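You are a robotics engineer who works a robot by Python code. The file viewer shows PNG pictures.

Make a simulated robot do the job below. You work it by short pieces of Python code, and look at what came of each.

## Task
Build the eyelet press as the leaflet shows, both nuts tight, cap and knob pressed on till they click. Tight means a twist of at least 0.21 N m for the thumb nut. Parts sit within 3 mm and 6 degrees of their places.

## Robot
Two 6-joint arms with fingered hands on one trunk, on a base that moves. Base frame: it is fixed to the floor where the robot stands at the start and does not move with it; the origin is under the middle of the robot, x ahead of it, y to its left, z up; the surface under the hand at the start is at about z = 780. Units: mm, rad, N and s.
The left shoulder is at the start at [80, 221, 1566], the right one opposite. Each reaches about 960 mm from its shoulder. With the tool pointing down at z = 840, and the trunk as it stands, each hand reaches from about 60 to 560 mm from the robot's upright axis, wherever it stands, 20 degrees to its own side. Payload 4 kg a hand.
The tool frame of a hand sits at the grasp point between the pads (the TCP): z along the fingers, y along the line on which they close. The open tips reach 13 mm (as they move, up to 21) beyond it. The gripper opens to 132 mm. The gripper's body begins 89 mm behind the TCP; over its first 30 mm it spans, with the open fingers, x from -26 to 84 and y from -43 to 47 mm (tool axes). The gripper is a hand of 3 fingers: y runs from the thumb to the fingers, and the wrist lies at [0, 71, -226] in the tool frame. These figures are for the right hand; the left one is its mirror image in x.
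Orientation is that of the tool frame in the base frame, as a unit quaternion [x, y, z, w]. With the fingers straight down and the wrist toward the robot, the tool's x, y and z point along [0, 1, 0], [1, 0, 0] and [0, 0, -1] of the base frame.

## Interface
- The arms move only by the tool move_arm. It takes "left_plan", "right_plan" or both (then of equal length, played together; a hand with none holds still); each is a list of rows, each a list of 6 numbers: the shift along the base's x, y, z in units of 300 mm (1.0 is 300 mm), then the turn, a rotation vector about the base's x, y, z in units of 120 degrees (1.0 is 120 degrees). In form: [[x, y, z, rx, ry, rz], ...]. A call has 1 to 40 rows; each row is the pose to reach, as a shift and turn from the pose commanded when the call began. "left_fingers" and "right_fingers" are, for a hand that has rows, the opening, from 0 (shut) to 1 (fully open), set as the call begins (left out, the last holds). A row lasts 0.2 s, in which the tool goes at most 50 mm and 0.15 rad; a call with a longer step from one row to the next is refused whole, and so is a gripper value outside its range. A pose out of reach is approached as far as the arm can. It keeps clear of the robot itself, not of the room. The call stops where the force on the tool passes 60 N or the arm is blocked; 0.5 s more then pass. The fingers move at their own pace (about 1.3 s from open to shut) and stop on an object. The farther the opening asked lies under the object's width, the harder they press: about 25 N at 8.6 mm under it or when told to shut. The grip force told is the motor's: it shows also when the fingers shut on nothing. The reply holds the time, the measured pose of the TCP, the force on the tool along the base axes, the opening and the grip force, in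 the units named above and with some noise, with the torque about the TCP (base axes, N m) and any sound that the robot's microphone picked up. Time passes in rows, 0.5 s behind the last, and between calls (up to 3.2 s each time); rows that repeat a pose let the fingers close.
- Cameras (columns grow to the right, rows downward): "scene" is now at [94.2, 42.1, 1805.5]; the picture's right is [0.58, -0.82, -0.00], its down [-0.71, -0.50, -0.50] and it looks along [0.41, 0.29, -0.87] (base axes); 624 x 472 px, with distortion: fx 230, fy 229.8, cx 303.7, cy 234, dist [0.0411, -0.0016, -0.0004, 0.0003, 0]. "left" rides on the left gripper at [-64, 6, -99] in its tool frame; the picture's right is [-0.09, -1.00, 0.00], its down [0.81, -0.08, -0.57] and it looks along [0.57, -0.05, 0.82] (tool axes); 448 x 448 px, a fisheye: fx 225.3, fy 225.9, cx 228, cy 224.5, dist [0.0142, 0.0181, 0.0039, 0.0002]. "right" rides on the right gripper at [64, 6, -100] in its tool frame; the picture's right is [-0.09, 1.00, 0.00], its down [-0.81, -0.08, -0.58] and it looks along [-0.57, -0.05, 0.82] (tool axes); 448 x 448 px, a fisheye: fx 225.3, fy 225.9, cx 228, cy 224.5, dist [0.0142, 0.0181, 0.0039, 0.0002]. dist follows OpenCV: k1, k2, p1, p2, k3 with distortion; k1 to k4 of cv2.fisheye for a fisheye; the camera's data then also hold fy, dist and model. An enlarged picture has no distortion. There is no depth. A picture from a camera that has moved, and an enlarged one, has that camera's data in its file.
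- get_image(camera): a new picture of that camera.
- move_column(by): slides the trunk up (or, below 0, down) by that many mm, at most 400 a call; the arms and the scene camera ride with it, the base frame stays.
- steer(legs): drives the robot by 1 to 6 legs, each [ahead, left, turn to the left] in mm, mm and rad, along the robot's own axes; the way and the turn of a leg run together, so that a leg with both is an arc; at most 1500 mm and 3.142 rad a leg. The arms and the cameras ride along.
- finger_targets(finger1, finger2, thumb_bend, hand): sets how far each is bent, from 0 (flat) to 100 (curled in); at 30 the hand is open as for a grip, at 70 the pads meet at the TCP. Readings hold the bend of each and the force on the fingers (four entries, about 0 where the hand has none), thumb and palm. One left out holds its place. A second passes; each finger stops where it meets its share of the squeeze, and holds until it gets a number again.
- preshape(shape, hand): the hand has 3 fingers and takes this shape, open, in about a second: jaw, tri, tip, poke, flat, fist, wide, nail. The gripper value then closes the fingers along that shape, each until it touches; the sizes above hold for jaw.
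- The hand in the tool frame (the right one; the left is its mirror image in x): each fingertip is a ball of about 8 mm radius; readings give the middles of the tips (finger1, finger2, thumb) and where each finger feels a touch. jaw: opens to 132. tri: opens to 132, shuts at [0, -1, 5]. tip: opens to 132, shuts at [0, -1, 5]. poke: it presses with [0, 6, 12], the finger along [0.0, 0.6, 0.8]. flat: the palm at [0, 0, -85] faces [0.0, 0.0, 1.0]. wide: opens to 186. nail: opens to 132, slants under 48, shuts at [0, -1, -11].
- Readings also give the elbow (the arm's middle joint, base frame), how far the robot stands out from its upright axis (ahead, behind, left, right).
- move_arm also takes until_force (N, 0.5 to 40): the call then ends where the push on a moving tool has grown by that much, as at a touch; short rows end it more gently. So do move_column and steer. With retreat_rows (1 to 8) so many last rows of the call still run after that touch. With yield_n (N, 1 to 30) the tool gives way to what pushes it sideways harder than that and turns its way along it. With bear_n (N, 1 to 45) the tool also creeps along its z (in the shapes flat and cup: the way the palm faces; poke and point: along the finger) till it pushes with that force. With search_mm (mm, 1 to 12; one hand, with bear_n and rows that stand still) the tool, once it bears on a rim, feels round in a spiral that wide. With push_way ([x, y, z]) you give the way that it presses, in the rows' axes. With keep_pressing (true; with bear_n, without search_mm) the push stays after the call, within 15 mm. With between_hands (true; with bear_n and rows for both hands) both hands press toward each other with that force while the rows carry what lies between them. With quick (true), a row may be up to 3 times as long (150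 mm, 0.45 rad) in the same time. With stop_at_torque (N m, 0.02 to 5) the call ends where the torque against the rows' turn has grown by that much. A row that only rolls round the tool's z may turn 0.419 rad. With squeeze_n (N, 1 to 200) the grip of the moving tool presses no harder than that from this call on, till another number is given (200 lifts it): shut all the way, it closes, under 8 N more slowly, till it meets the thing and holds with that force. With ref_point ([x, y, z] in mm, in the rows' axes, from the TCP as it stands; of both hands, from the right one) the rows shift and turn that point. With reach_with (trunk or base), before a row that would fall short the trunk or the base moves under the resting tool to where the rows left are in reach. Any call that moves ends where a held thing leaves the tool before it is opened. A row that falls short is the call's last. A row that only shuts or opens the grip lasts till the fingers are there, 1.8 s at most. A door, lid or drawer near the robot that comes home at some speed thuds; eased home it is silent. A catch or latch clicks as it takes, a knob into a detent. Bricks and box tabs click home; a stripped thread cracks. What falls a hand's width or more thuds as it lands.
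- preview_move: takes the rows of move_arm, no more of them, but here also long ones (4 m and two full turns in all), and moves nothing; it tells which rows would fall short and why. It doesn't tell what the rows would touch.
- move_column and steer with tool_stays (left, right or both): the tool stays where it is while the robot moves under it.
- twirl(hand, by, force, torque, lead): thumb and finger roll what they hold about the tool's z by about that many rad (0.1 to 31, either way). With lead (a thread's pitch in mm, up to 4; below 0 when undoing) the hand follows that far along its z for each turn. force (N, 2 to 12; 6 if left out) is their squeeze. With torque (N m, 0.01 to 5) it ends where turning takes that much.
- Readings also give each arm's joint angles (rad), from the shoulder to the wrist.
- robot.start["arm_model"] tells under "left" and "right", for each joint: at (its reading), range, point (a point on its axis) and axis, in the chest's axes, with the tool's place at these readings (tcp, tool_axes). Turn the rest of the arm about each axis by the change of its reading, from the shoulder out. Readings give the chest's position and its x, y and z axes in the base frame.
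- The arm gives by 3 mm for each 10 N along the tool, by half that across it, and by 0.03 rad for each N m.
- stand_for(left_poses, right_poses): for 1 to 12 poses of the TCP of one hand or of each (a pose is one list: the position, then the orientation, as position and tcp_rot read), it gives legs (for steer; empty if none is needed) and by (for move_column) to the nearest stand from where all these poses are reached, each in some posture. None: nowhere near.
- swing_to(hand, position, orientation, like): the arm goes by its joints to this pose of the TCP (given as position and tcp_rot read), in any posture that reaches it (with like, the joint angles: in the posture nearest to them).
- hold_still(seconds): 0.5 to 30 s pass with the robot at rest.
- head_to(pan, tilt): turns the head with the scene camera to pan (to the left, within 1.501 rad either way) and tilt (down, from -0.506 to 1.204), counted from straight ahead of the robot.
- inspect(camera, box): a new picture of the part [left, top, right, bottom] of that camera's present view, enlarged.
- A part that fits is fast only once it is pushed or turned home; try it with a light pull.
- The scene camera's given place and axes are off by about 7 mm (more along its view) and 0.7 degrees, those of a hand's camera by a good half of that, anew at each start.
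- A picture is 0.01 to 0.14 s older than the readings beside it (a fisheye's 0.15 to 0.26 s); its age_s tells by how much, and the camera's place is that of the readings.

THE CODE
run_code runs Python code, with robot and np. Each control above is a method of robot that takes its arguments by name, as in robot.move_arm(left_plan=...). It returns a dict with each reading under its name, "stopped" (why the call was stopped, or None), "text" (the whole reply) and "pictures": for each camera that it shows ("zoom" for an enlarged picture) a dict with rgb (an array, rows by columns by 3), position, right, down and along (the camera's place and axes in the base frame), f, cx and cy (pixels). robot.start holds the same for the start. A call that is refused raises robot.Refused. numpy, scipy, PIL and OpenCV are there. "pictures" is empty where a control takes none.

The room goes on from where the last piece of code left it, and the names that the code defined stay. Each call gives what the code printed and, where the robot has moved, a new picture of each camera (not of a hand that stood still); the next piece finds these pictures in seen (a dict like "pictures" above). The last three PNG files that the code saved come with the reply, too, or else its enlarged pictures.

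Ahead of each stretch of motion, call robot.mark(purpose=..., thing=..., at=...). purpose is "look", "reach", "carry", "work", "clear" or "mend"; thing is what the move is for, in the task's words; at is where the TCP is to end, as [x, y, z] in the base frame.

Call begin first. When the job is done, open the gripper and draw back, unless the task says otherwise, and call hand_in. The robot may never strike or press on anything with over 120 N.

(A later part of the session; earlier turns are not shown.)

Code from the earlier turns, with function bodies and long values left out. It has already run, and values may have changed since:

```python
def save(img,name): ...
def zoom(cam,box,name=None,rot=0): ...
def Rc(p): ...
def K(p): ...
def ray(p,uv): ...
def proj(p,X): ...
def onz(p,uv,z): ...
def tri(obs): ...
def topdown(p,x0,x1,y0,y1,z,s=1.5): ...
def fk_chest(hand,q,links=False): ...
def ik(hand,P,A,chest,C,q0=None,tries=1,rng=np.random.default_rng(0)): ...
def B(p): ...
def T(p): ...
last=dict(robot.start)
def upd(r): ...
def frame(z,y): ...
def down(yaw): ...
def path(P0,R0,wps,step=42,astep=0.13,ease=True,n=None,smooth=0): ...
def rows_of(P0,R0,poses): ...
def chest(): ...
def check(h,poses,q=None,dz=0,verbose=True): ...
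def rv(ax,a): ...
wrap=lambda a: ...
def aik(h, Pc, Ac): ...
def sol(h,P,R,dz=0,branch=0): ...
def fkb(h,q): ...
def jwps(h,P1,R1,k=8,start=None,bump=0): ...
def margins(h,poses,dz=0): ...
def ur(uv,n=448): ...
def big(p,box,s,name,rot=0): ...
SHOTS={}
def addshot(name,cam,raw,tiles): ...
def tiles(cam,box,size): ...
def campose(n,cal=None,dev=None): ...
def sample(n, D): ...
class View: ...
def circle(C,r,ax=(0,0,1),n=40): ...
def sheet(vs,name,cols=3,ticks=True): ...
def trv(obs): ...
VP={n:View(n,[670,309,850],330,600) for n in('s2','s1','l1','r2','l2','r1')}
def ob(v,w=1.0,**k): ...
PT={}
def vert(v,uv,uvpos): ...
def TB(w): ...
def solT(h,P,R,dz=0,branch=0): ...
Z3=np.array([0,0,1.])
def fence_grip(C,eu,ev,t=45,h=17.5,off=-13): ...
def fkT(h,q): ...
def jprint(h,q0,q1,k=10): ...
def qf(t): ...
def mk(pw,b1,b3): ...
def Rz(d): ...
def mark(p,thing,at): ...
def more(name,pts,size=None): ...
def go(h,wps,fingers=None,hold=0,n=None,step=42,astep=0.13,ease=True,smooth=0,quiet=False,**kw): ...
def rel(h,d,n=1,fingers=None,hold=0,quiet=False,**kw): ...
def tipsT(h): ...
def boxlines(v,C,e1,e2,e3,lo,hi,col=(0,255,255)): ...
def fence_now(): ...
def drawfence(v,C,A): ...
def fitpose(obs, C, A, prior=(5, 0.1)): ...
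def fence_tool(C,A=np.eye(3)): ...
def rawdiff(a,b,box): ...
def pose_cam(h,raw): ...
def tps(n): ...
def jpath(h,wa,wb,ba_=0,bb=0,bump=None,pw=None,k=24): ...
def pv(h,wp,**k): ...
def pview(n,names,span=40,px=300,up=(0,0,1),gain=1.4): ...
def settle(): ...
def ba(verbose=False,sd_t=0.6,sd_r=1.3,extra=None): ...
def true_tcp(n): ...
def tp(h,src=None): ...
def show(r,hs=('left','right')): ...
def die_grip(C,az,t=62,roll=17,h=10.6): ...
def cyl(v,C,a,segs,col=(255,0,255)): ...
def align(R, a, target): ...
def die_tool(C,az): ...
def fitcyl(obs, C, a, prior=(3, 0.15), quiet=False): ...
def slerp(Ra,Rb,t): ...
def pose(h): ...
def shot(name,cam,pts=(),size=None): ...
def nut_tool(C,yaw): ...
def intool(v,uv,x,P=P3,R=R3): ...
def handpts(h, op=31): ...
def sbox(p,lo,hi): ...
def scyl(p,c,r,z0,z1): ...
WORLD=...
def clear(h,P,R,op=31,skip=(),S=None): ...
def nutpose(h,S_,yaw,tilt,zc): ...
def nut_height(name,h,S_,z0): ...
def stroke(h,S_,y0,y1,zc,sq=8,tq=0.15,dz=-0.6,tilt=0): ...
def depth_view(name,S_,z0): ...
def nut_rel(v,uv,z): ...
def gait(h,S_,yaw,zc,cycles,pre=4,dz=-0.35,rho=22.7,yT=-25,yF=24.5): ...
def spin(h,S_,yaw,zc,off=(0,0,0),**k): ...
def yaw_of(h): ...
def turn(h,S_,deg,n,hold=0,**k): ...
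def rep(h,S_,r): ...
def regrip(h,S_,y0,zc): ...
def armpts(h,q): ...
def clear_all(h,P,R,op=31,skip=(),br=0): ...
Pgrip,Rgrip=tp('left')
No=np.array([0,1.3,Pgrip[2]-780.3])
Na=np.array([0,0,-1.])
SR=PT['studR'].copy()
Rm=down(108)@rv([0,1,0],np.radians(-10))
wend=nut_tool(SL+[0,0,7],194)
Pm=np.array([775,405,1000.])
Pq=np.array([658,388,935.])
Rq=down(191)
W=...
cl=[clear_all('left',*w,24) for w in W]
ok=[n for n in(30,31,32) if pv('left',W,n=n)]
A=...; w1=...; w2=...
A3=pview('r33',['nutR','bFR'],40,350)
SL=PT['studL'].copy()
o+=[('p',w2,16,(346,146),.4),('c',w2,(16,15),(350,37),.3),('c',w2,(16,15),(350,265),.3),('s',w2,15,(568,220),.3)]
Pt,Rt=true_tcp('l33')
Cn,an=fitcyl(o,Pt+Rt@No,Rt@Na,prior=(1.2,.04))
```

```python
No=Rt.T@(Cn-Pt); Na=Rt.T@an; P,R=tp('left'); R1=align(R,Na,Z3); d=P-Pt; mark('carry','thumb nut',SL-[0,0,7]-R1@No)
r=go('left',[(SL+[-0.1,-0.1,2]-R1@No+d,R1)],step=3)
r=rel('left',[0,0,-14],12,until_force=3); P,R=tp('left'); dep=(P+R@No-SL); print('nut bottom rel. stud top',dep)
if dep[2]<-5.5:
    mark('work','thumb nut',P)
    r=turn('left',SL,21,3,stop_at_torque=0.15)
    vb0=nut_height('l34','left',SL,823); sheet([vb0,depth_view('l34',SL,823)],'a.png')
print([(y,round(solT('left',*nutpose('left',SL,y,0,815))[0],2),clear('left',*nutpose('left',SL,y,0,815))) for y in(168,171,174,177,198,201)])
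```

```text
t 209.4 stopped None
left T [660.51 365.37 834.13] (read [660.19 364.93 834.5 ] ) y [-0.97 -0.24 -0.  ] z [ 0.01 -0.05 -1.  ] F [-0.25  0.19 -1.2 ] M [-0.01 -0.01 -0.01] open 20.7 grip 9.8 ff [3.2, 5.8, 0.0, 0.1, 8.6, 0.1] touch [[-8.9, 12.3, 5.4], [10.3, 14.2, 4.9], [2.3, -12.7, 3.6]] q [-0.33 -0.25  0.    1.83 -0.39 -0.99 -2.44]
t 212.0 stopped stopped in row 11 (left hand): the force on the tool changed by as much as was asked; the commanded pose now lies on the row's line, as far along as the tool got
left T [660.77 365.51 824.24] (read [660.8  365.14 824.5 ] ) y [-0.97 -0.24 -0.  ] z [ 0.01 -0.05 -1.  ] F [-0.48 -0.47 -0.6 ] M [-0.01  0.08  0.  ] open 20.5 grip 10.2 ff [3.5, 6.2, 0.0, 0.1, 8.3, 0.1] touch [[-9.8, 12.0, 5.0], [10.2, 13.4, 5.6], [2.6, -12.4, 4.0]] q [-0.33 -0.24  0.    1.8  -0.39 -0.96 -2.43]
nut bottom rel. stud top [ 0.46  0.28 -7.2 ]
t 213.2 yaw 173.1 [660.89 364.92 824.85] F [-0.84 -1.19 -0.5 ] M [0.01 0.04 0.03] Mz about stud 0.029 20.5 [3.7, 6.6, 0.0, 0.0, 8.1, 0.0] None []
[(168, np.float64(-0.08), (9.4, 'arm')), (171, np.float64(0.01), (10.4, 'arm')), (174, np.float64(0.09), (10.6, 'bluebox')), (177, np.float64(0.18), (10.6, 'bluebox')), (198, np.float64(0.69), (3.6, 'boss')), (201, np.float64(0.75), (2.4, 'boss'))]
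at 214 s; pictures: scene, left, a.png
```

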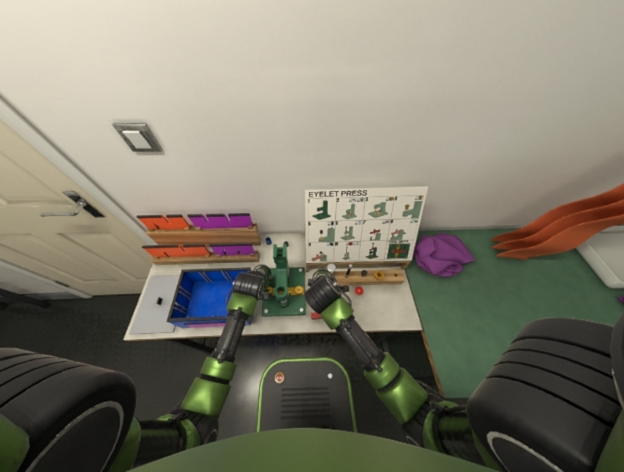

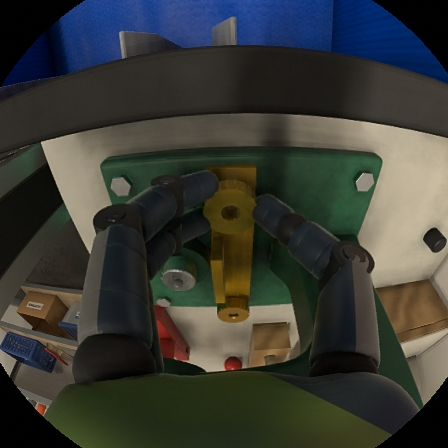

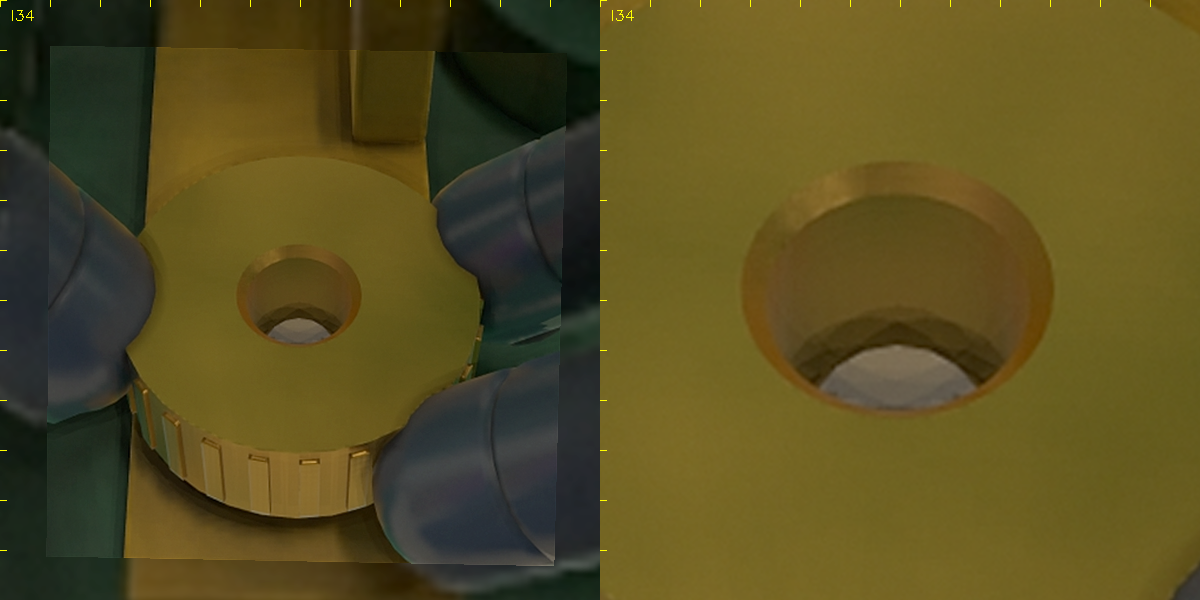

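```python
S2_=np.r_[SL[:2],0]; print([clear('left',*g)[0] for g in gait('left',S2_,179,815,1)],min(solT('left',*g)[0] for g in gait('left',S2_,179,815,1)))
mark('work','thumb nut',nutpose('left',S2_,179,0,818.5)[0])
regrip('left',S2_,179,818.6)
r=spin('left',S2_,179,818.2)
vb1=nut_height('l35','left',SL,822)
sheet([vb1,depth_view('l35',SL,822)],'a.png',2)
```

```text
[4.1, 4.9, 10.5, 10.5, 10.5, 10.5, 5.0, 6.0, 10.4, 10.4, 10.3, 9.2, 2.1, 10.2] 0.10088764382132265
t 215.7 yaw 178.8 [660.11 363.05 822.43] F [-0.38  0.13 -0.4 ] M [-0.   -0.01 -0.03] Mz about stud -0.030 31.5 [0.1, 0.1, 0.0, 0.0, 0.1, 0.1] None []
224.3 None [661.47 363.26 822.75] [660.2  363.05 821.75] []
at 225 s; pictures: scene, left, a.png
```

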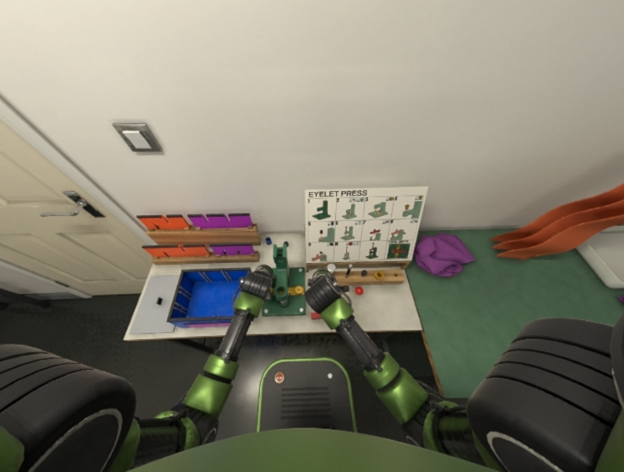

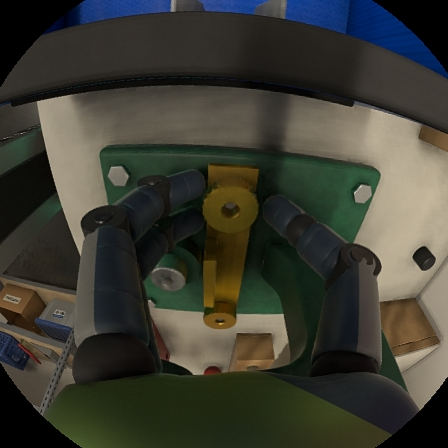

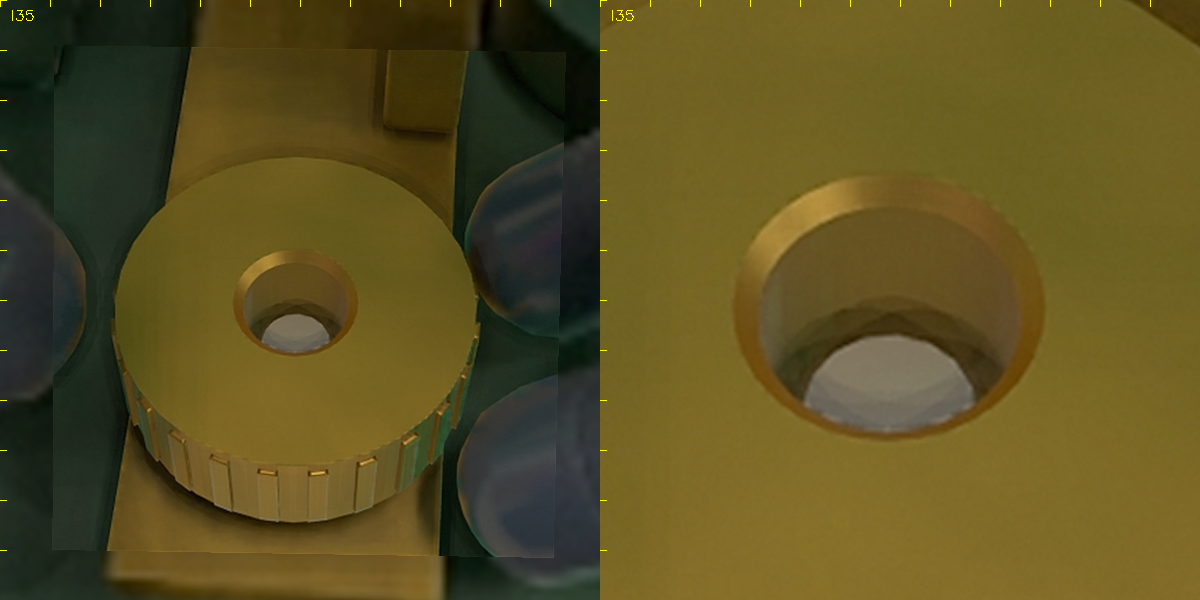

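```python
V_=[]
for i,zc in enumerate((817.0,815.7,814.5)):
    r=spin('left',S2_,179,zc,off=(-0.6,0,0))
    if r['stopped']: break
    nut_height('l36%d'%i,'left',SL,820-i); V_.append(depth_view('l36%d'%i,SL,820-i))
sheet(V_,'a.png',3)
```

```text
233.4 None [659.79 362.71 819.4 ] [660.2  363.05 820.55] []
242.4 None [660.37 361.95 819.42] [660.2  363.05 819.25] []
251.5 None [661.01 363.44 818.26] [660.2  363.05 818.05] []
at 252 s; pictures: scene, left, a.png
```

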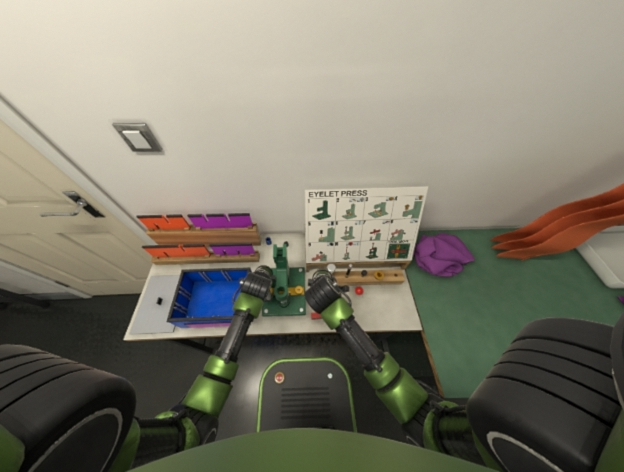

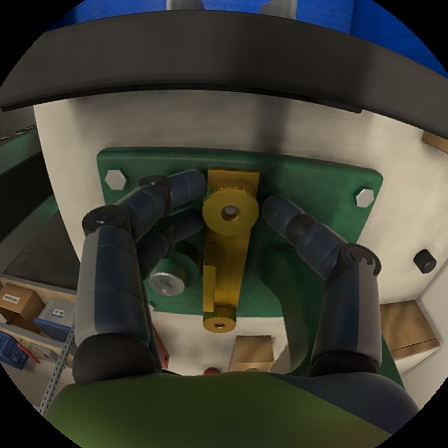

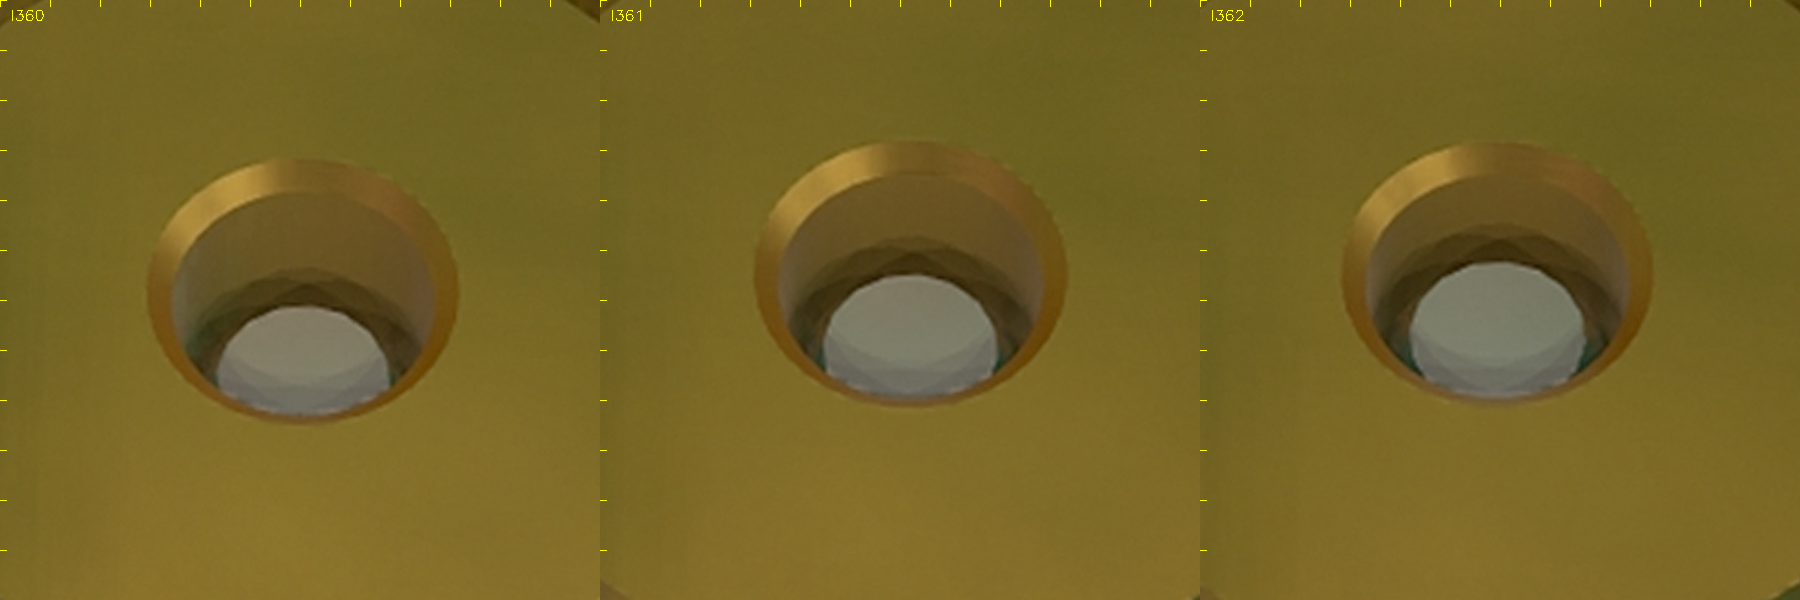

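```python
V_=[]
for i,zc in enumerate((814.2,813.8)):
    r=spin('left',S2_,179,zc,off=(0.2,0,0))
    if r['stopped']: break
    nut_height('l37%d'%i,'left',SL,818); V_.append(depth_view('l37%d'%i,SL,818))
sheet(V_,'a.png',3)
```

```text
260.6 None [660.2  363.67 816.98] [660.2  363.05 817.75] []
269.7 None [660.5  362.77 817.38] [660.2  363.05 817.35] []
at 270 s; pictures: scene, a.png
```

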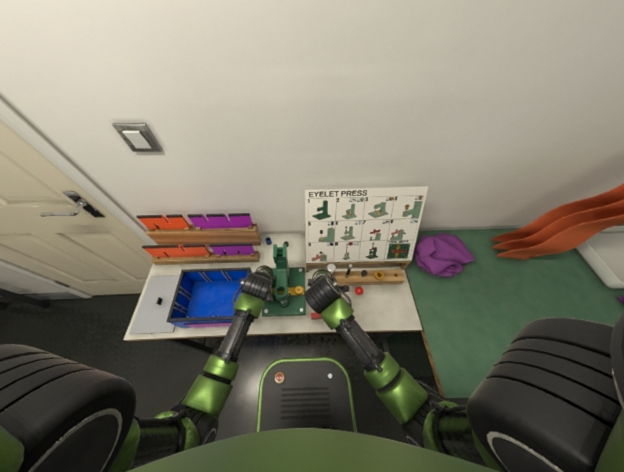

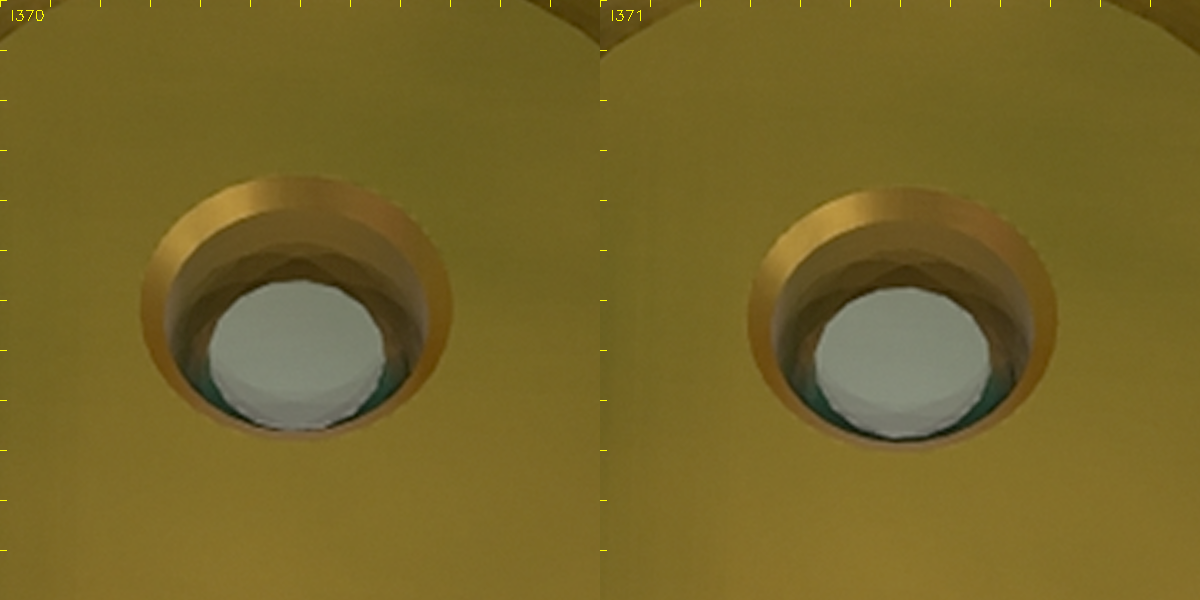

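```python
mark('work','thumb nut',nutpose('left',S2_,175,0,813.4)[0])
r=go('left',[nutpose('left',S2_,197,0,813.4)],quiet=True); rep('left',S2_,r)
for i in range(5):
    r=rel('left',[0,0,0],1,fingers=0,hold=2,squeeze_n=35,quiet=True); rep('left',S2_,r)
    r=turn('left',S2_,23.5,14,stop_at_torque=0.30)
    if r['stopped'] or T(r['left_moment'])[2]>0.27: break
    regrip('left',S2_,197,813.4)
for i in range(3): rep('left',S2_,settle())
```

```text
t 271.6 yaw 197.0 [661.61 363.05 818.48] F [-0.35 -0.09 -0.5 ] M [ 0.    0.   -0.02] Mz about stud -0.020 32.5 [0.0, 0.1, 0.0, 0.0, 0.0, 0.0] None []
t 273.0 yaw 197.0 [661.39 363.44 817.37] F [0.48 0.15 0.01] M [-0.01  0.06  0.03] Mz about stud 0.030 22.9 [11.4, 12.2, 0.0, 0.0, 25.0, 0.0] None []
t 276.5 yaw 173.7 [660.44 362.03 817.64] F [-0.76 -3.65 -0.1 ] M [0.01 0.05 0.17] Mz about stud 0.164 22.1 [12.8, 11.0, 0.1, 0.0, 21.1, 0.0] None []
t 278.8 yaw 196.8 [659.84 363.7  819.12] F [-0.58 -0.75  0.  ] M [ 0.01 -0.03  0.01] Mz about stud 0.010 31.3 [0.0, 0.0, 0.0, 0.1, 0.0, 0.0] None []
t 280.2 yaw 196.9 [659.41 363.84 817.6 ] F [0.05 0.32 0.02] M [-0.01  0.1   0.08] Mz about stud 0.080 21.3 [10.1, 11.0, 0.0, 0.1, 20.6, 0.0] None []
t 285.2 yaw 173.9 [660.51 364.22 817.48] F [ 0.71  2.61 -0.8 ] M [0.   0.07 0.31] Mz about stud 0.313 21.2 [10.7, 14.0, 0.0, 0.0, 27.3, 0.1] None []
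t 285.7 yaw 173.9 [660.49 364.21 817.49] F [0.66 3.16 0.17] M [0.02 0.06 0.35] Mz about stud 0.354 21.2 [10.7, 13.9, 0.1, 0.0, 27.3, 0.0] None []
t 286.2 yaw 173.9 [660.4  364.25 817.49] F [0.52 3.12 0.14] M [0.03 0.02 0.32] Mz about stud 0.324 21.2 [10.7, 13.8, 0.0, 0.1, 26.9, 0.0] None []
t 286.7 yaw 173.9 [660.4  364.25 817.49] F [0.51 2.7  0.06] M [-0.01  0.06  0.34] Mz about stud 0.343 21.2 [10.7, 13.6, 0.0, 0.0, 26.9, 0.0] None []
at 287 s; pictures: scene, left
```

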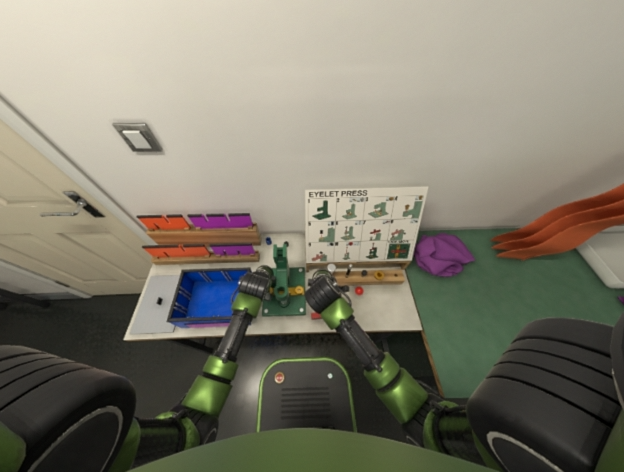

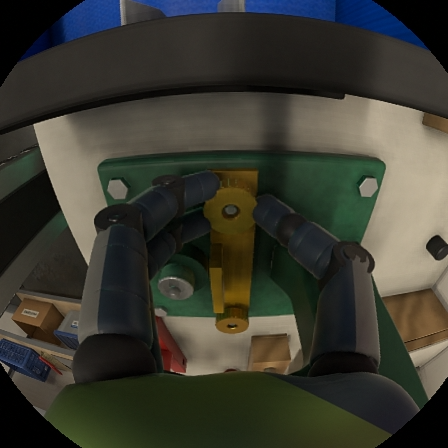

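```python
def go2(wl,wr,fl=None,fr=None,n=None,step=42,smooth=1,prel=0,**kw):
    nl=len(path(*pose('left'),[TB(w) for w in wl],step=step))+prel; nr=len(path(*pose('right'),[TB(w) for w in wr],step=step)); n=n or max(nl,nr)
    pl=[pose('left')]*prel+path(*pose('left'),[TB(w) for w in wl],n=n-prel,smooth=smooth); pr=path(*pose('right'),[TB(w) for w in wr],n=n,smooth=smooth)
    a=dict(left_plan=rows_of(*pose('left'),pl),right_plan=rows_of(*pose('right'),pr)); t=robot.preview_move(**a)['text'].split('\n')[0]; print(n,t[:250])
    if not t.startswith('every'): return None
    if fl is not None: a['left_fingers']=float(fl)
    if fr is not None: a['right_fingers']=float(fr)
    r=upd(robot.move_arm(**a,**kw)); show(r); return r
WORLD['pin']=lambda p:scyl(p,(709.8,-18),11.3,820,857)
WORLD['rack']=lambda p:sbox(p,(684,-178,780),(735,145,819))
print(clear('right',*tp('right'),op=132))
BU=np.array([708.9,-83.5,820.3]); Rb=down(120); Pb=BU+[-12,0,62]
mark('reach','bush',Pb)
r=upd(robot.preshape(shape='nail',hand='right')); print(r['right_fingertips'],r['right_bend'],r['stopped'])
P,R=tp('left'); Pr,Rr=tp('right')
wl=[(P+[0,0,14],R),(P+[-2,10,50],slerp(R,down(185),.4)),(P+[-3,20,105],down(185)),(np.array([655,430,965.]),down(188))]
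wr=[(np.array([600,90,895.]),slerp(Rr,Rb,.3)),(np.array([625,-20,895.]),slerp(Rr,Rb,.7)),(np.array([675,-80,888.]),Rb),(Pb,Rb)]
print([clear('left',*w) for w in wl],[clear('right',*w,op=o_) for w,o_ in zip(wr,(100,50,45,45))])
r=go2(wl,wr,0.25,0.33,prel=1,n=13); settle(); print(last['right_fingertips'],last['right_bend'])
```

```text
(11.4, 'ram')
[[11.1, 71.9, 5.9], [-11.5, 72.0, 4.3], [0.7, -73.9, 4.0]] [31.0, 31.0, 31.0] None
[(13.6, 'arm'), (21.9, 'bluebox'), (27.8, 'bluebox'), (59.5, 'bluebox')] [(23.1, 'rod'), (55.4, 'pin'), (37.7, 'pin'), (24.9, 'pin')]
13 every row is in reach
t 290.7 stopped None
left T [654.65 428.76 966.22] (read [654.2  428.35 966.2 ] ) y [-0.99 -0.13 -0.  ] z [ 0. -0. -1.] F [ 0.09 -0.03 -0.6 ] M [0.01 0.02 0.  ] open 32.6 grip 0.0 ff [0.0, 0.0, 0.0, 0.0, 0.0, 0.0] touch None q [-0.12 -0.26  0.    2.24 -0.16 -1.29 -2.91]
right T [696.46 -84.42 882.31] (read [696.89 -83.38 882.3 ] ) y [-0.5   0.87  0.  ] z [-0.  0. -1.] F [ 0.22 -0.29 -0.7 ] M [ 0.    0.01 -0.02] open 43.0 grip 0.1 ff [0.0, 0.0, 0.1, 0.1, 0.0, 0.0] touch None q [ 0.1  -0.1   0.    1.84 -0.56 -1.33 -2.17]
[[12.4, 30.5, -11.3], [-11.7, 29.9, -10.3], [-0.2, -30.9, -11.2]] [61.0, 60.0, 48.0]
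at 291 s; pictures: scene, right, left
```

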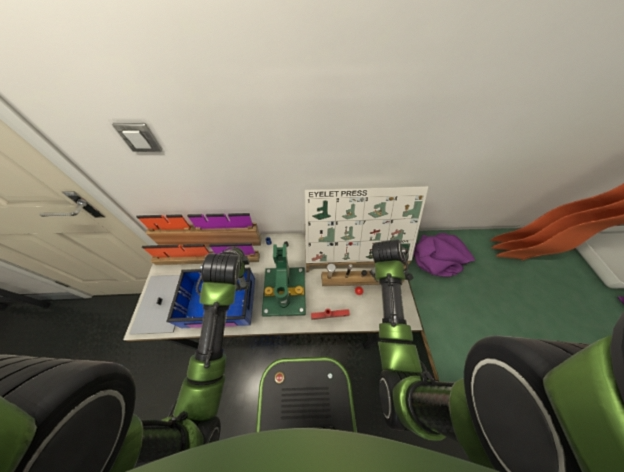

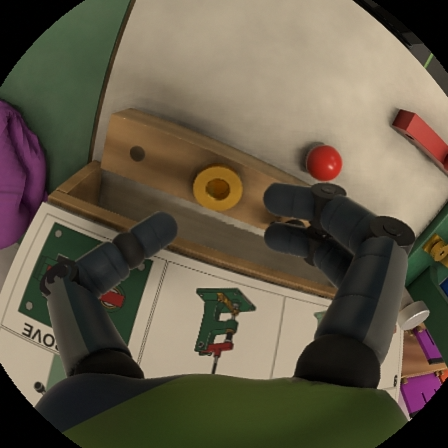

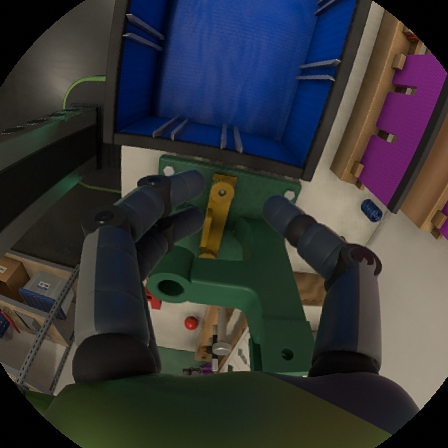

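```python
P,R=tp('right'); tips=tipsT('right'); shot('r38','right',[BU+[0,0,5],PT['pin'],tips[0],tips[2],[752,-100,858]]); shot('l38','left',[PT['boss'],PT['hLi'],PT['nutR'],SL,PT['ram'],[650,300,800]])
def rawtool(n,uv,x):
    s=SHOTS[n]; q=dict(s['raw']); q['position']=np.zeros(3); q['right'],q['down'],q['along']=np.eye(3); o,Rr=campose(n); d=ray(q,uv)@Rr; P,R=true_tcp(n)
    o=R.T@(o-P); d=R.T@d; return o+d*(x-o[0])/d[0]
for nm,uv,x in[('thumb knuckle',(62,272),10),('thumb j2',(130,248),3),('f1 knuckle',(397,232),22),('f1 j2',(328,190),22),('thumb base',(108,378),0),('f1 base',(338,360),12)]: print(nm,rawtool('r38',uv,x))
A=pview('r38',['bush','pin'],60,500); v=View('r38',[745,-100,850],120,500,up=[0,0,1],gain=1.4); v.line([[751.8,-200,865.5],[751.8,0,865.5]])
cyl(A[0],BU,Z3,[(0,19),(8,19)]); sheet(A+[v],'a.png')
vs=[]
for X in (tips[0],tips[2]):
    v=View('r38',X,50,500,up=-R[:,2],gain=1.6); o,_=campose('r38'); vs.append(v.circ(X,8,X-o).cross(X))
sheet(vs,'b.png')
```

```text
thumb knuckle [ 10.   -65.37 -51.17]
thumb j2 [  3.   -41.74 -28.52]
f1 knuckle [ 22.    62.02 -54.22]
f1 j2 [ 22.    47.85 -23.14]
thumb base [  0.   -32.09 -86.92]
f1 base [ 12.    30.93 -86.11]
at 291 s; pictures: a.png, b.png
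```

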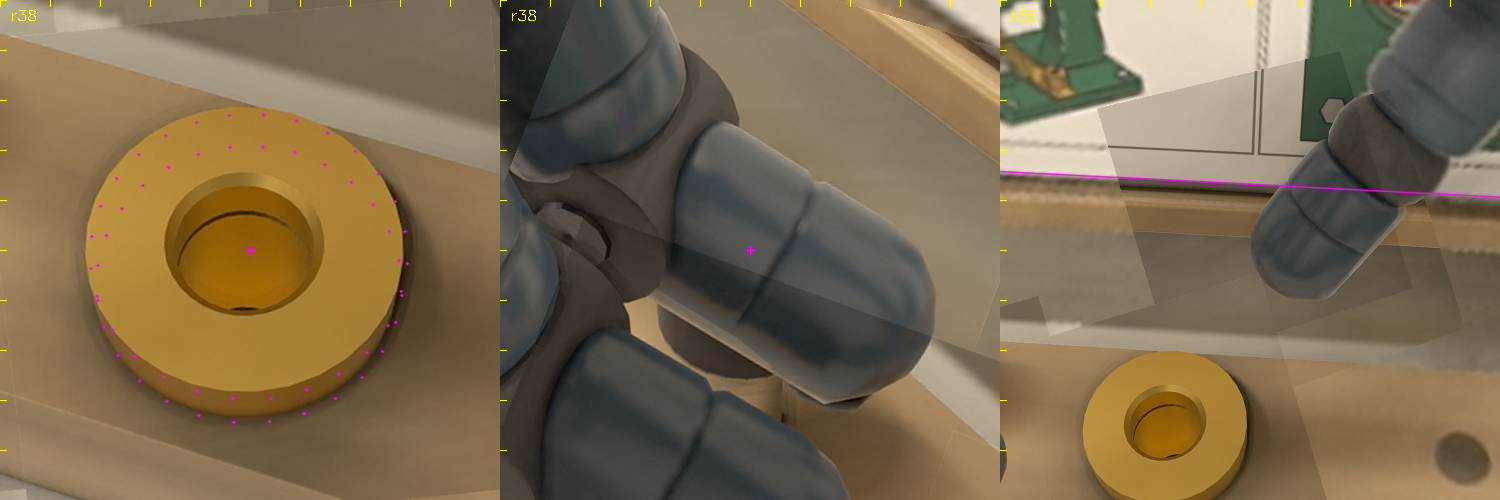

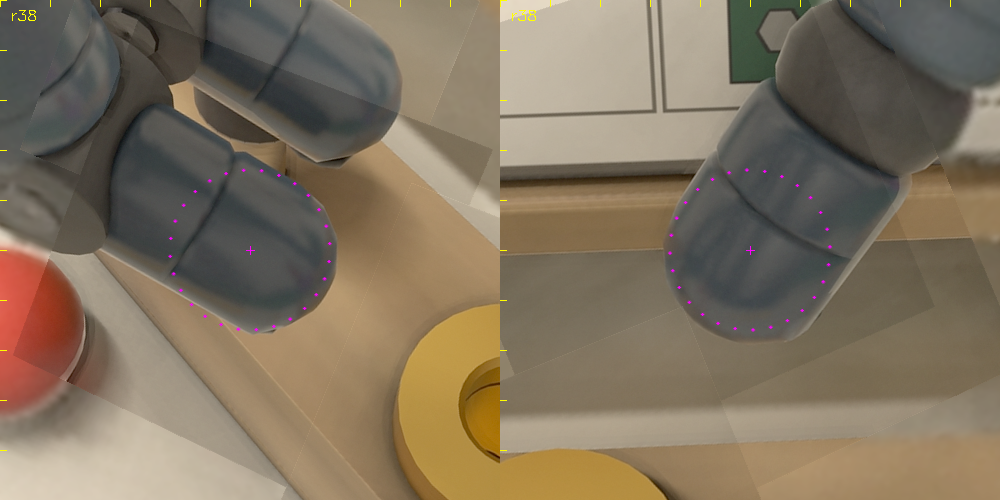

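```python
ob(A[0],2,bush=(244,243))
Al=pview('l38',['boss','hLi','nutR','ram'],50,350); sheet(Al,'a.png',4)
def pinch(C,az,t,dia,h):
    roll=np.degrees(np.arcsin(12/(dia+15))); a=np.radians(az); t=np.radians(t); f=np.array([np.cos(a),np.sin(a),0]); p=np.array([-np.sin(a),np.cos(a),0])
    R=frame(f*np.sin(t)-Z3*np.cos(t),p)@rv([0,0,1],np.radians(roll))
    return np.array(C,float)+[0,0,h]-R@np.array([6.2,-0.4,4.5]),R
BOSS=np.r_[PT['boss']]
for az in(-12,-5):
    Pd,Rd=pinch(BU,az,70,38,9.6); print(az,Pd,solT('right',Pd,Rd),clear('right',Pd,Rd,46,skip=('rack',)),[(Pd+Rd@[84,y,z]).round().tolist() for y in(-14,26) for z in(-89,)])
Pd,Rd=pinch(BU,-10,70,38,9.6)
for az in(45,60):
    ext=[(Pd+[-20,0,40],Rd),(Pd,Rd),(Pd+[0,0,50],Rd),pinch([670,-40,930],-10,70,38,9),pinch([650,60,975],5,70,38,9),pinch([630,180,985],30,70,38,9),pinch(BOSS+[0,0,45],az,70,38,9),pinch(BOSS,az,70,38,9)]
    print([solT('right',*w)[1].round(2).tolist() for w in ext],[clear_all('right',*w,40) for w in ext[2:]])
    print(robot.preview_move(right_plan=rows_of(*pose('right'),[TB(w) for w in ext]))['text'].split('\n')[0])
```

```text
-12 [706.6  -84.05 837.2 ] (np.float64(0.7996507717038838), array([-0.08, -0.35,  0.  ,  1.52, -1.34, -0.95,  0.16])) (-3.1, 'pin') [[597.0, -55.0, 788.0], [609.0, -18.0, 796.0]]
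-5 [706.69 -84.32 837.2 ] (np.float64(0.7696008630181651), array([ 0.04, -0.38,  0.  ,  1.54, -1.41, -0.74,  0.11])) (1.4, 'pin') [[595.0, -69.0, 788.0], [601.0, -31.0, 796.0]]
[[-0.06, -0.46, 0.0, 1.71, -1.29, -0.92, 0.03], [-0.05, -0.36, 0.0, 1.52, -1.36, -0.89, 0.15], [-0.05, -0.42, 0.0, 1.72, -1.25, -0.93, -0.03], [-0.32, -0.55, 0.0, 1.97, -1.18, -1.22, -0.06], [-0.68, -0.61, 0.0, 2.14, -1.16, -1.35, -0.12], [-0.88, -0.6, 0.0, 2.16, -1.12, -1.15, -0.25], [-1.05, -0.43, 0.0, 2.03, -1.08, -1.09, -0.34], [-1.05, -0.41, 0.0, 1.89, -1.15, -1.03, -0.21]] [(22.7, 'pin'), (49.6, 'rod'), (70.9, 'rod'), (90.2, 'boss'), (45.0, 'boss'), (0.1, 'arm')]
every row is in reach
[[-0.06, -0.46, 0.0, 1.71, -1.29, -0.92, 0.03], [-0.05, -0.36, 0.0, 1.52, -1.36, -0.89, 0.15], [-0.05, -0.42, 0.0, 1.72, -1.25, -0.93, -0.03], [-0.32, -0.55, 0.0, 1.97, -1.18, -1.22, -0.06], [-0.68, -0.61, 0.0, 2.14, -1.16, -1.35, -0.12], [-0.88, -0.6, 0.0, 2.16, -1.12, -1.15, -0.25], [-0.8, -0.48, 0.0, 2.06, -0.82, -0.65, -0.71], [-0.8, -0.46, 0.0, 1.92, -0.96, -0.57, -0.54]] [(22.7, 'pin'), (49.6, 'rod'), (70.9, 'rod'), (90.2, 'boss'), (45.0, 'boss'), (0.1, 'arm')]
every row is in reach
at 291 s; pictures: scene, a.png
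```

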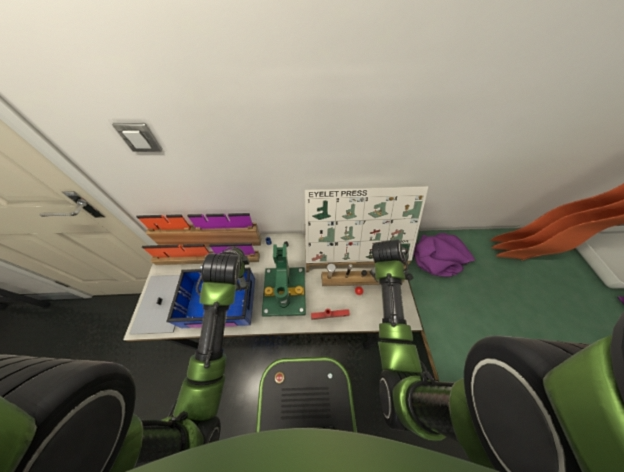

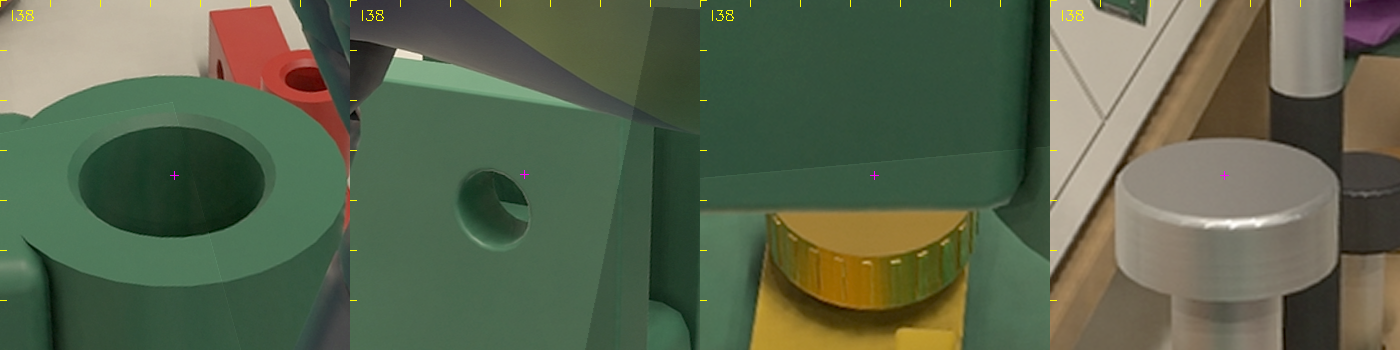

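```python
ob(Al[0],2,boss=(172,175)); ob(Al[1],2,hLo=(144,208)); ob(Al[3],2,ram=(177,177))
Pd,Rd=pinch(BU,5,70,38,9.6); print(clear('right',Pd,Rd,46,skip=('rack',)),solT('right',Pd,Rd))
Pb=Pd+[-10,0,24]; P,R=tp('right')
W=[(np.array([690,-90,880.]),slerp(R,Rd,.5)),(Pb,Rd)]
print([clear('right',*w,60) for w in W],clear('right',P,R,132))
if pv('right',W+[(Pd,Rd),(Pd+[0,0,50],Rd),pinch([680,-40,930],-5,70,38,9)]):
    mark('reach','bush',Pb); r=upd(robot.preshape(shape='jaw',hand='right'))
    r=go('right',W,fingers=0.345,smooth=1); settle()
    shot('r39','right',[BU+[0,0,5],PT['pin']]); A=pview('r39',['bush','pin'],60,600); cyl(A[0],BU,Z3,[(0,19),(8,19)]); sheet(A,'a.png')
```

```text
(6.3, 'pin') (np.float64(0.7530124727927731), array([ 0.23, -0.4 ,  0.  ,  1.55, -1.51, -0.4 ,  0.05]))
[(28.4, 'pin'), (8.5, 'pin')] (8.5, 'leaflet')
17 right hand would fall short: row 8, 9, 10, 11, 12, 13, 14 (row 8: the arm would meet the robot's body; short by 2.0 mm and 0.052 rad; another posture of the arm reaches t
at 291 s; pictures: scene
```

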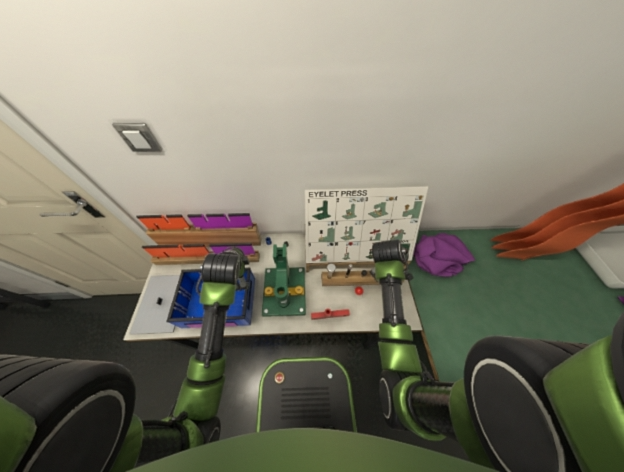

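```python
for az in(0,-2,-4):
    Pd,Rd=pinch(BU,az,70,38,9.6); Pb=Pd+[-4,-1,22]
    W=[(np.array([695,-90,876.]),slerp(R,Rd,.5)),(Pb,Rd)]
    print(az,clear('right',Pd,Rd,43,skip=('rack',)),[clear('right',*w,44) for w in W])
    good=pv('right',W+[(Pd,Rd),(Pd+[0,0,50],Rd),pinch([680,-40,930],-8,70,38,9)])
    if good: break
if good:
    mark('reach','bush',Pb); r=upd(robot.preshape(shape='jaw',hand='right'))
    r=go('right',W,fingers=0.325,smooth=1); settle()
    shot('r39','right',[BU+[0,0,5],PT['pin']]); A=pview('r39',['bush','pin'],60,600); cyl(A[0],BU,Z3,[(0,19),(8,19)]); sheet(A,'a.png')
```

```text
0 (5.2, 'pin') [(28.6, 'pin'), (7.5, 'pin')]
17 every row is in reach
t 295.4 stopped None
right T [703.49 -84.91 859.45] (read [704.   -85.47 859.8 ] ) y [0.08 0.97 0.22] z [ 0.94 -0.   -0.34] F [-0.31  0.32 -0.3 ] M [-0.03 -0.01  0.01] open 41.9 grip 0.1 ff [0.0, 0.0, 0.0, 0.1, 0.1, 0.1] touch None q [ 0.14 -0.44  0.    1.64 -1.37 -0.58 -0.02]
at 296 s; pictures: scene, right, a.png
```

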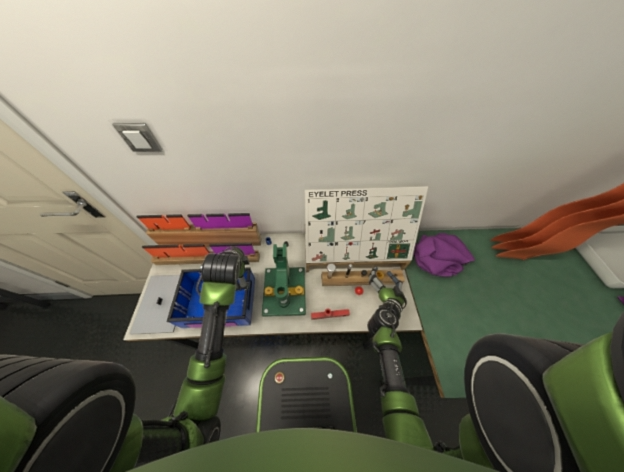

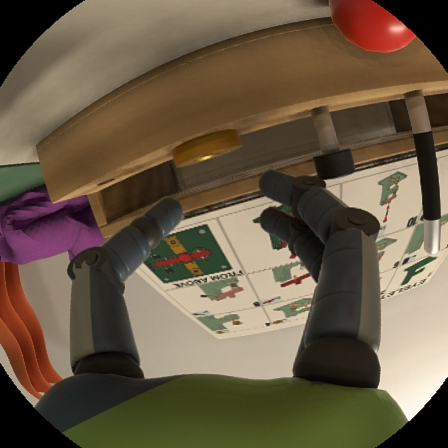

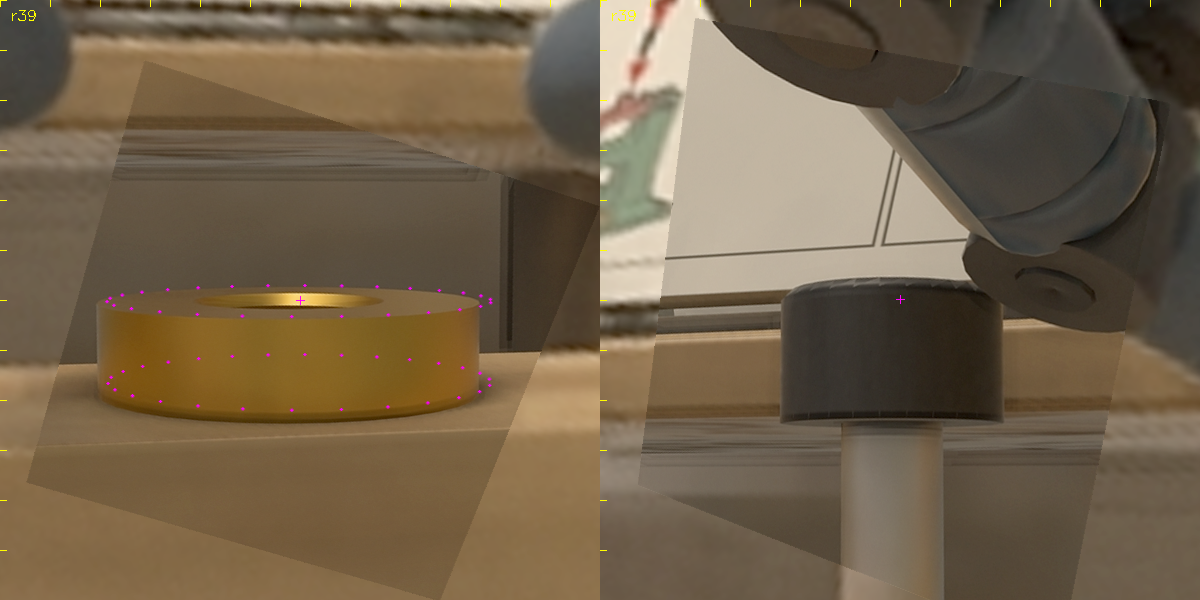

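```python
ob(A[0],2,bush=(288,301))
BU=np.array([708.9,-83.4,819.3]); Pd,Rd=pinch(BU+[0,1.1,0],0,70,38,9.6); mark('reach','bush',Pd)
r=go('right',[(Pd+[0,0,3.5],Rd)],step=9)
r=rel('right',[0,0,-6],7,until_force=1.5); settle(); print(tipsT('right'))
shot('r40','right',[BU+[0,12,5],BU+[0,-12,5]]); v=View('r40',BU+[0,0,8],80,800,up=[0,0,1],gain=1.4); v.cross(tipsT('right')); cyl(v,BU,Z3,[(0,19),(9,19)]); sheet([v],'a.png')
```

```text
t 297.4 stopped None
right T [706.46 -83.37 840.48] (read [706.23 -82.76 840.6 ] ) y [0.08 0.97 0.21] z [ 0.94 -0.   -0.34] F [-0.42 -0.28  0.  ] M [-0.01 -0.03 -0.02] open 41.9 grip 0.1 ff [0.1, 0.1, 0.1, 0.0, 0.0, 0.0] touch None q [ 0.13 -0.41  0.    1.56 -1.45 -0.58  0.08]
t 299.3 stopped stopped in row 7 (right hand): the force on the tool changed by as much as was asked; the commanded pose now lies on the row's line, as far along as the tool got
right T [705.3  -83.21 837.31] (read [705.4  -82.99 837.8 ] ) y [0.08 0.97 0.21] z [ 0.94 -0.   -0.34] F [ 0.1  -1.52  2.1 ] M [-0.09 -0.01  0.03] open 41.9 grip 0.0 ff [0.0, 0.0, 0.1, 0.0, 1.8, 0.1] touch [None, None, [6.0, -33.0, 13.5]] q [ 0.13 -0.4   0.    1.54 -1.47 -0.57  0.1 ]
[[ 709.55  -51.11  831.16]
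 [ 716.73  -58.05  852.61]
 [ 706.57 -112.33  829.97]]
at 300 s; pictures: scene, right, a.png
```

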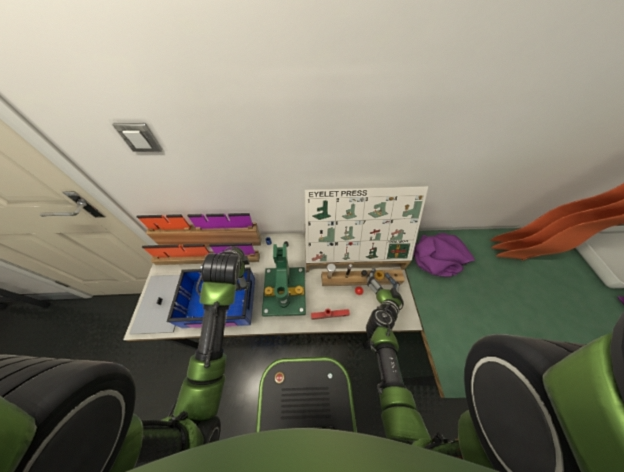

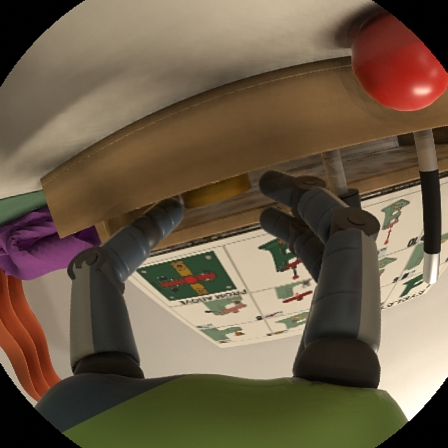

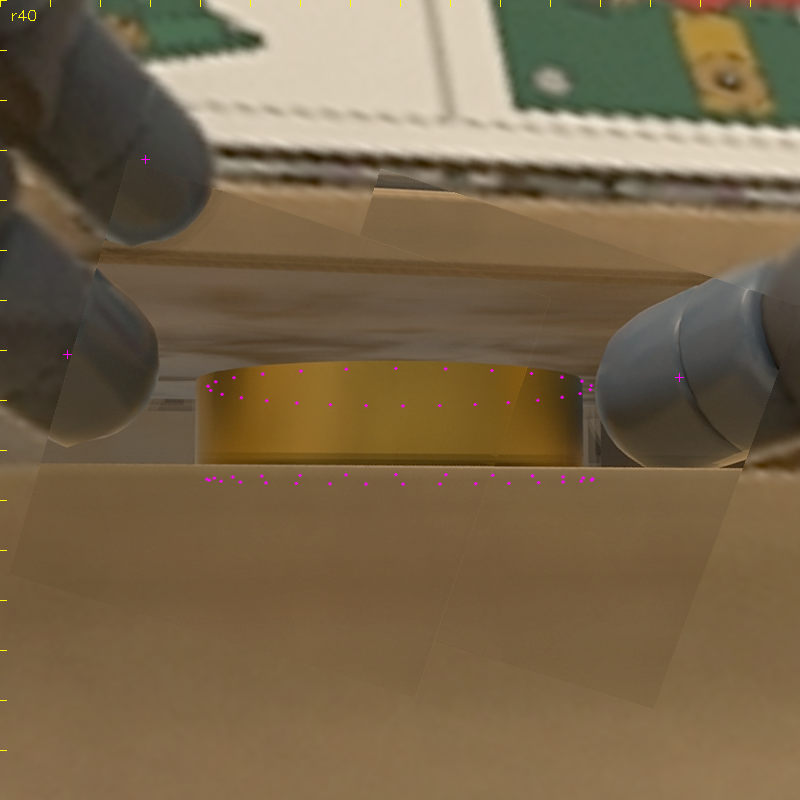

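```python
P,R=tp('right'); th=tipsT('right')[2]; Q=rv([1,0,0],np.radians(-1.9)); w=(th+Q@(P-th)+[0.7,-1.0,0],Q@R)
r=go('right',[w],n=1,quiet=True)
r=rel('right',[0,0,-0.7],1,fingers=0.16,hold=3,squeeze_n=12); print(r['right_fingertips'],tipsT('right'))
Pgrip,Rgrip=tp('right')
mark('carry','bush',Pgrip+[0,0,12]); r=rel('right',[0,0,12],4,until_force=8); settle(); settle(); show(last,('right',))
shot('r41','right',[BU+[0,12,15],BU+[0,-12,15]]); v=View('r41',BU+[0,0,16],80,800,up=[0,0,1],gain=1.4); v.cross(tipsT('right')); sheet([v],'a.png')
```

```text
t 301.9 stopped None
right T [707.28 -84.03 836.12] (read [707.23 -83.53 836.2 ] ) y [0.08 0.98 0.18] z [ 0.94 -0.02 -0.35] F [ 0.35 -1.71  0.5 ] M [0.   0.01 0.01] open 29.8 grip 11.4 ff [6.9, 0.1, 0.0, 0.0, 8.1, 0.0] touch [[11.1, 19.9, 4.7], None, [1.7, -17.1, 4.3]] q [ 0.11 -0.39  0.    1.53 -1.51 -0.6   0.12]
[[12.3, 24.5, 5.7], [-12.7, 13.2, 3.0], [-0.3, -22.6, 2.5]] [[ 710.53  -57.68  827.24]
 [ 715.46  -73.65  849.16]
 [ 707.85 -106.28  831.46]]
t 303.8 stopped stopped in row 4 (right hand): the held thing left the tool; the commanded pose is now the measured one
right T [706.57 -84.41 847.  ] (read [706.65 -83.97 847.2 ] ) y [0.08 0.98 0.18] z [ 0.94 -0.02 -0.35] F [ 0.79 -0.17  0.1 ] M [-0.   -0.01  0.01] open 21.8 grip 0.1 ff [0.1, 0.0, 0.0, 0.0, 0.0, 0.1] touch None q [ 0.11 -0.41  0.    1.58 -1.46 -0.6   0.07]
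t 304.9 stopped None
right T [706.57 -84.41 847.  ] (read [706.65 -83.97 847.2 ] ) y [0.08 0.98 0.18] z [ 0.94 -0.02 -0.35] F [0.23 0.34 0.1 ] M [0.02 0.03 0.02] open 20.2 grip 0.0 ff [0.1, 0.0, 0.0, 0.0, 0.1, 0.0] touch [[11.1, 19.9, 4.7], None, [1.7, -17.1, 4.3]] q [ 0.11 -0.41  0.    1.58 -1.46 -0.6   0.07]
at 305 s; pictures: scene, right, a.png
```

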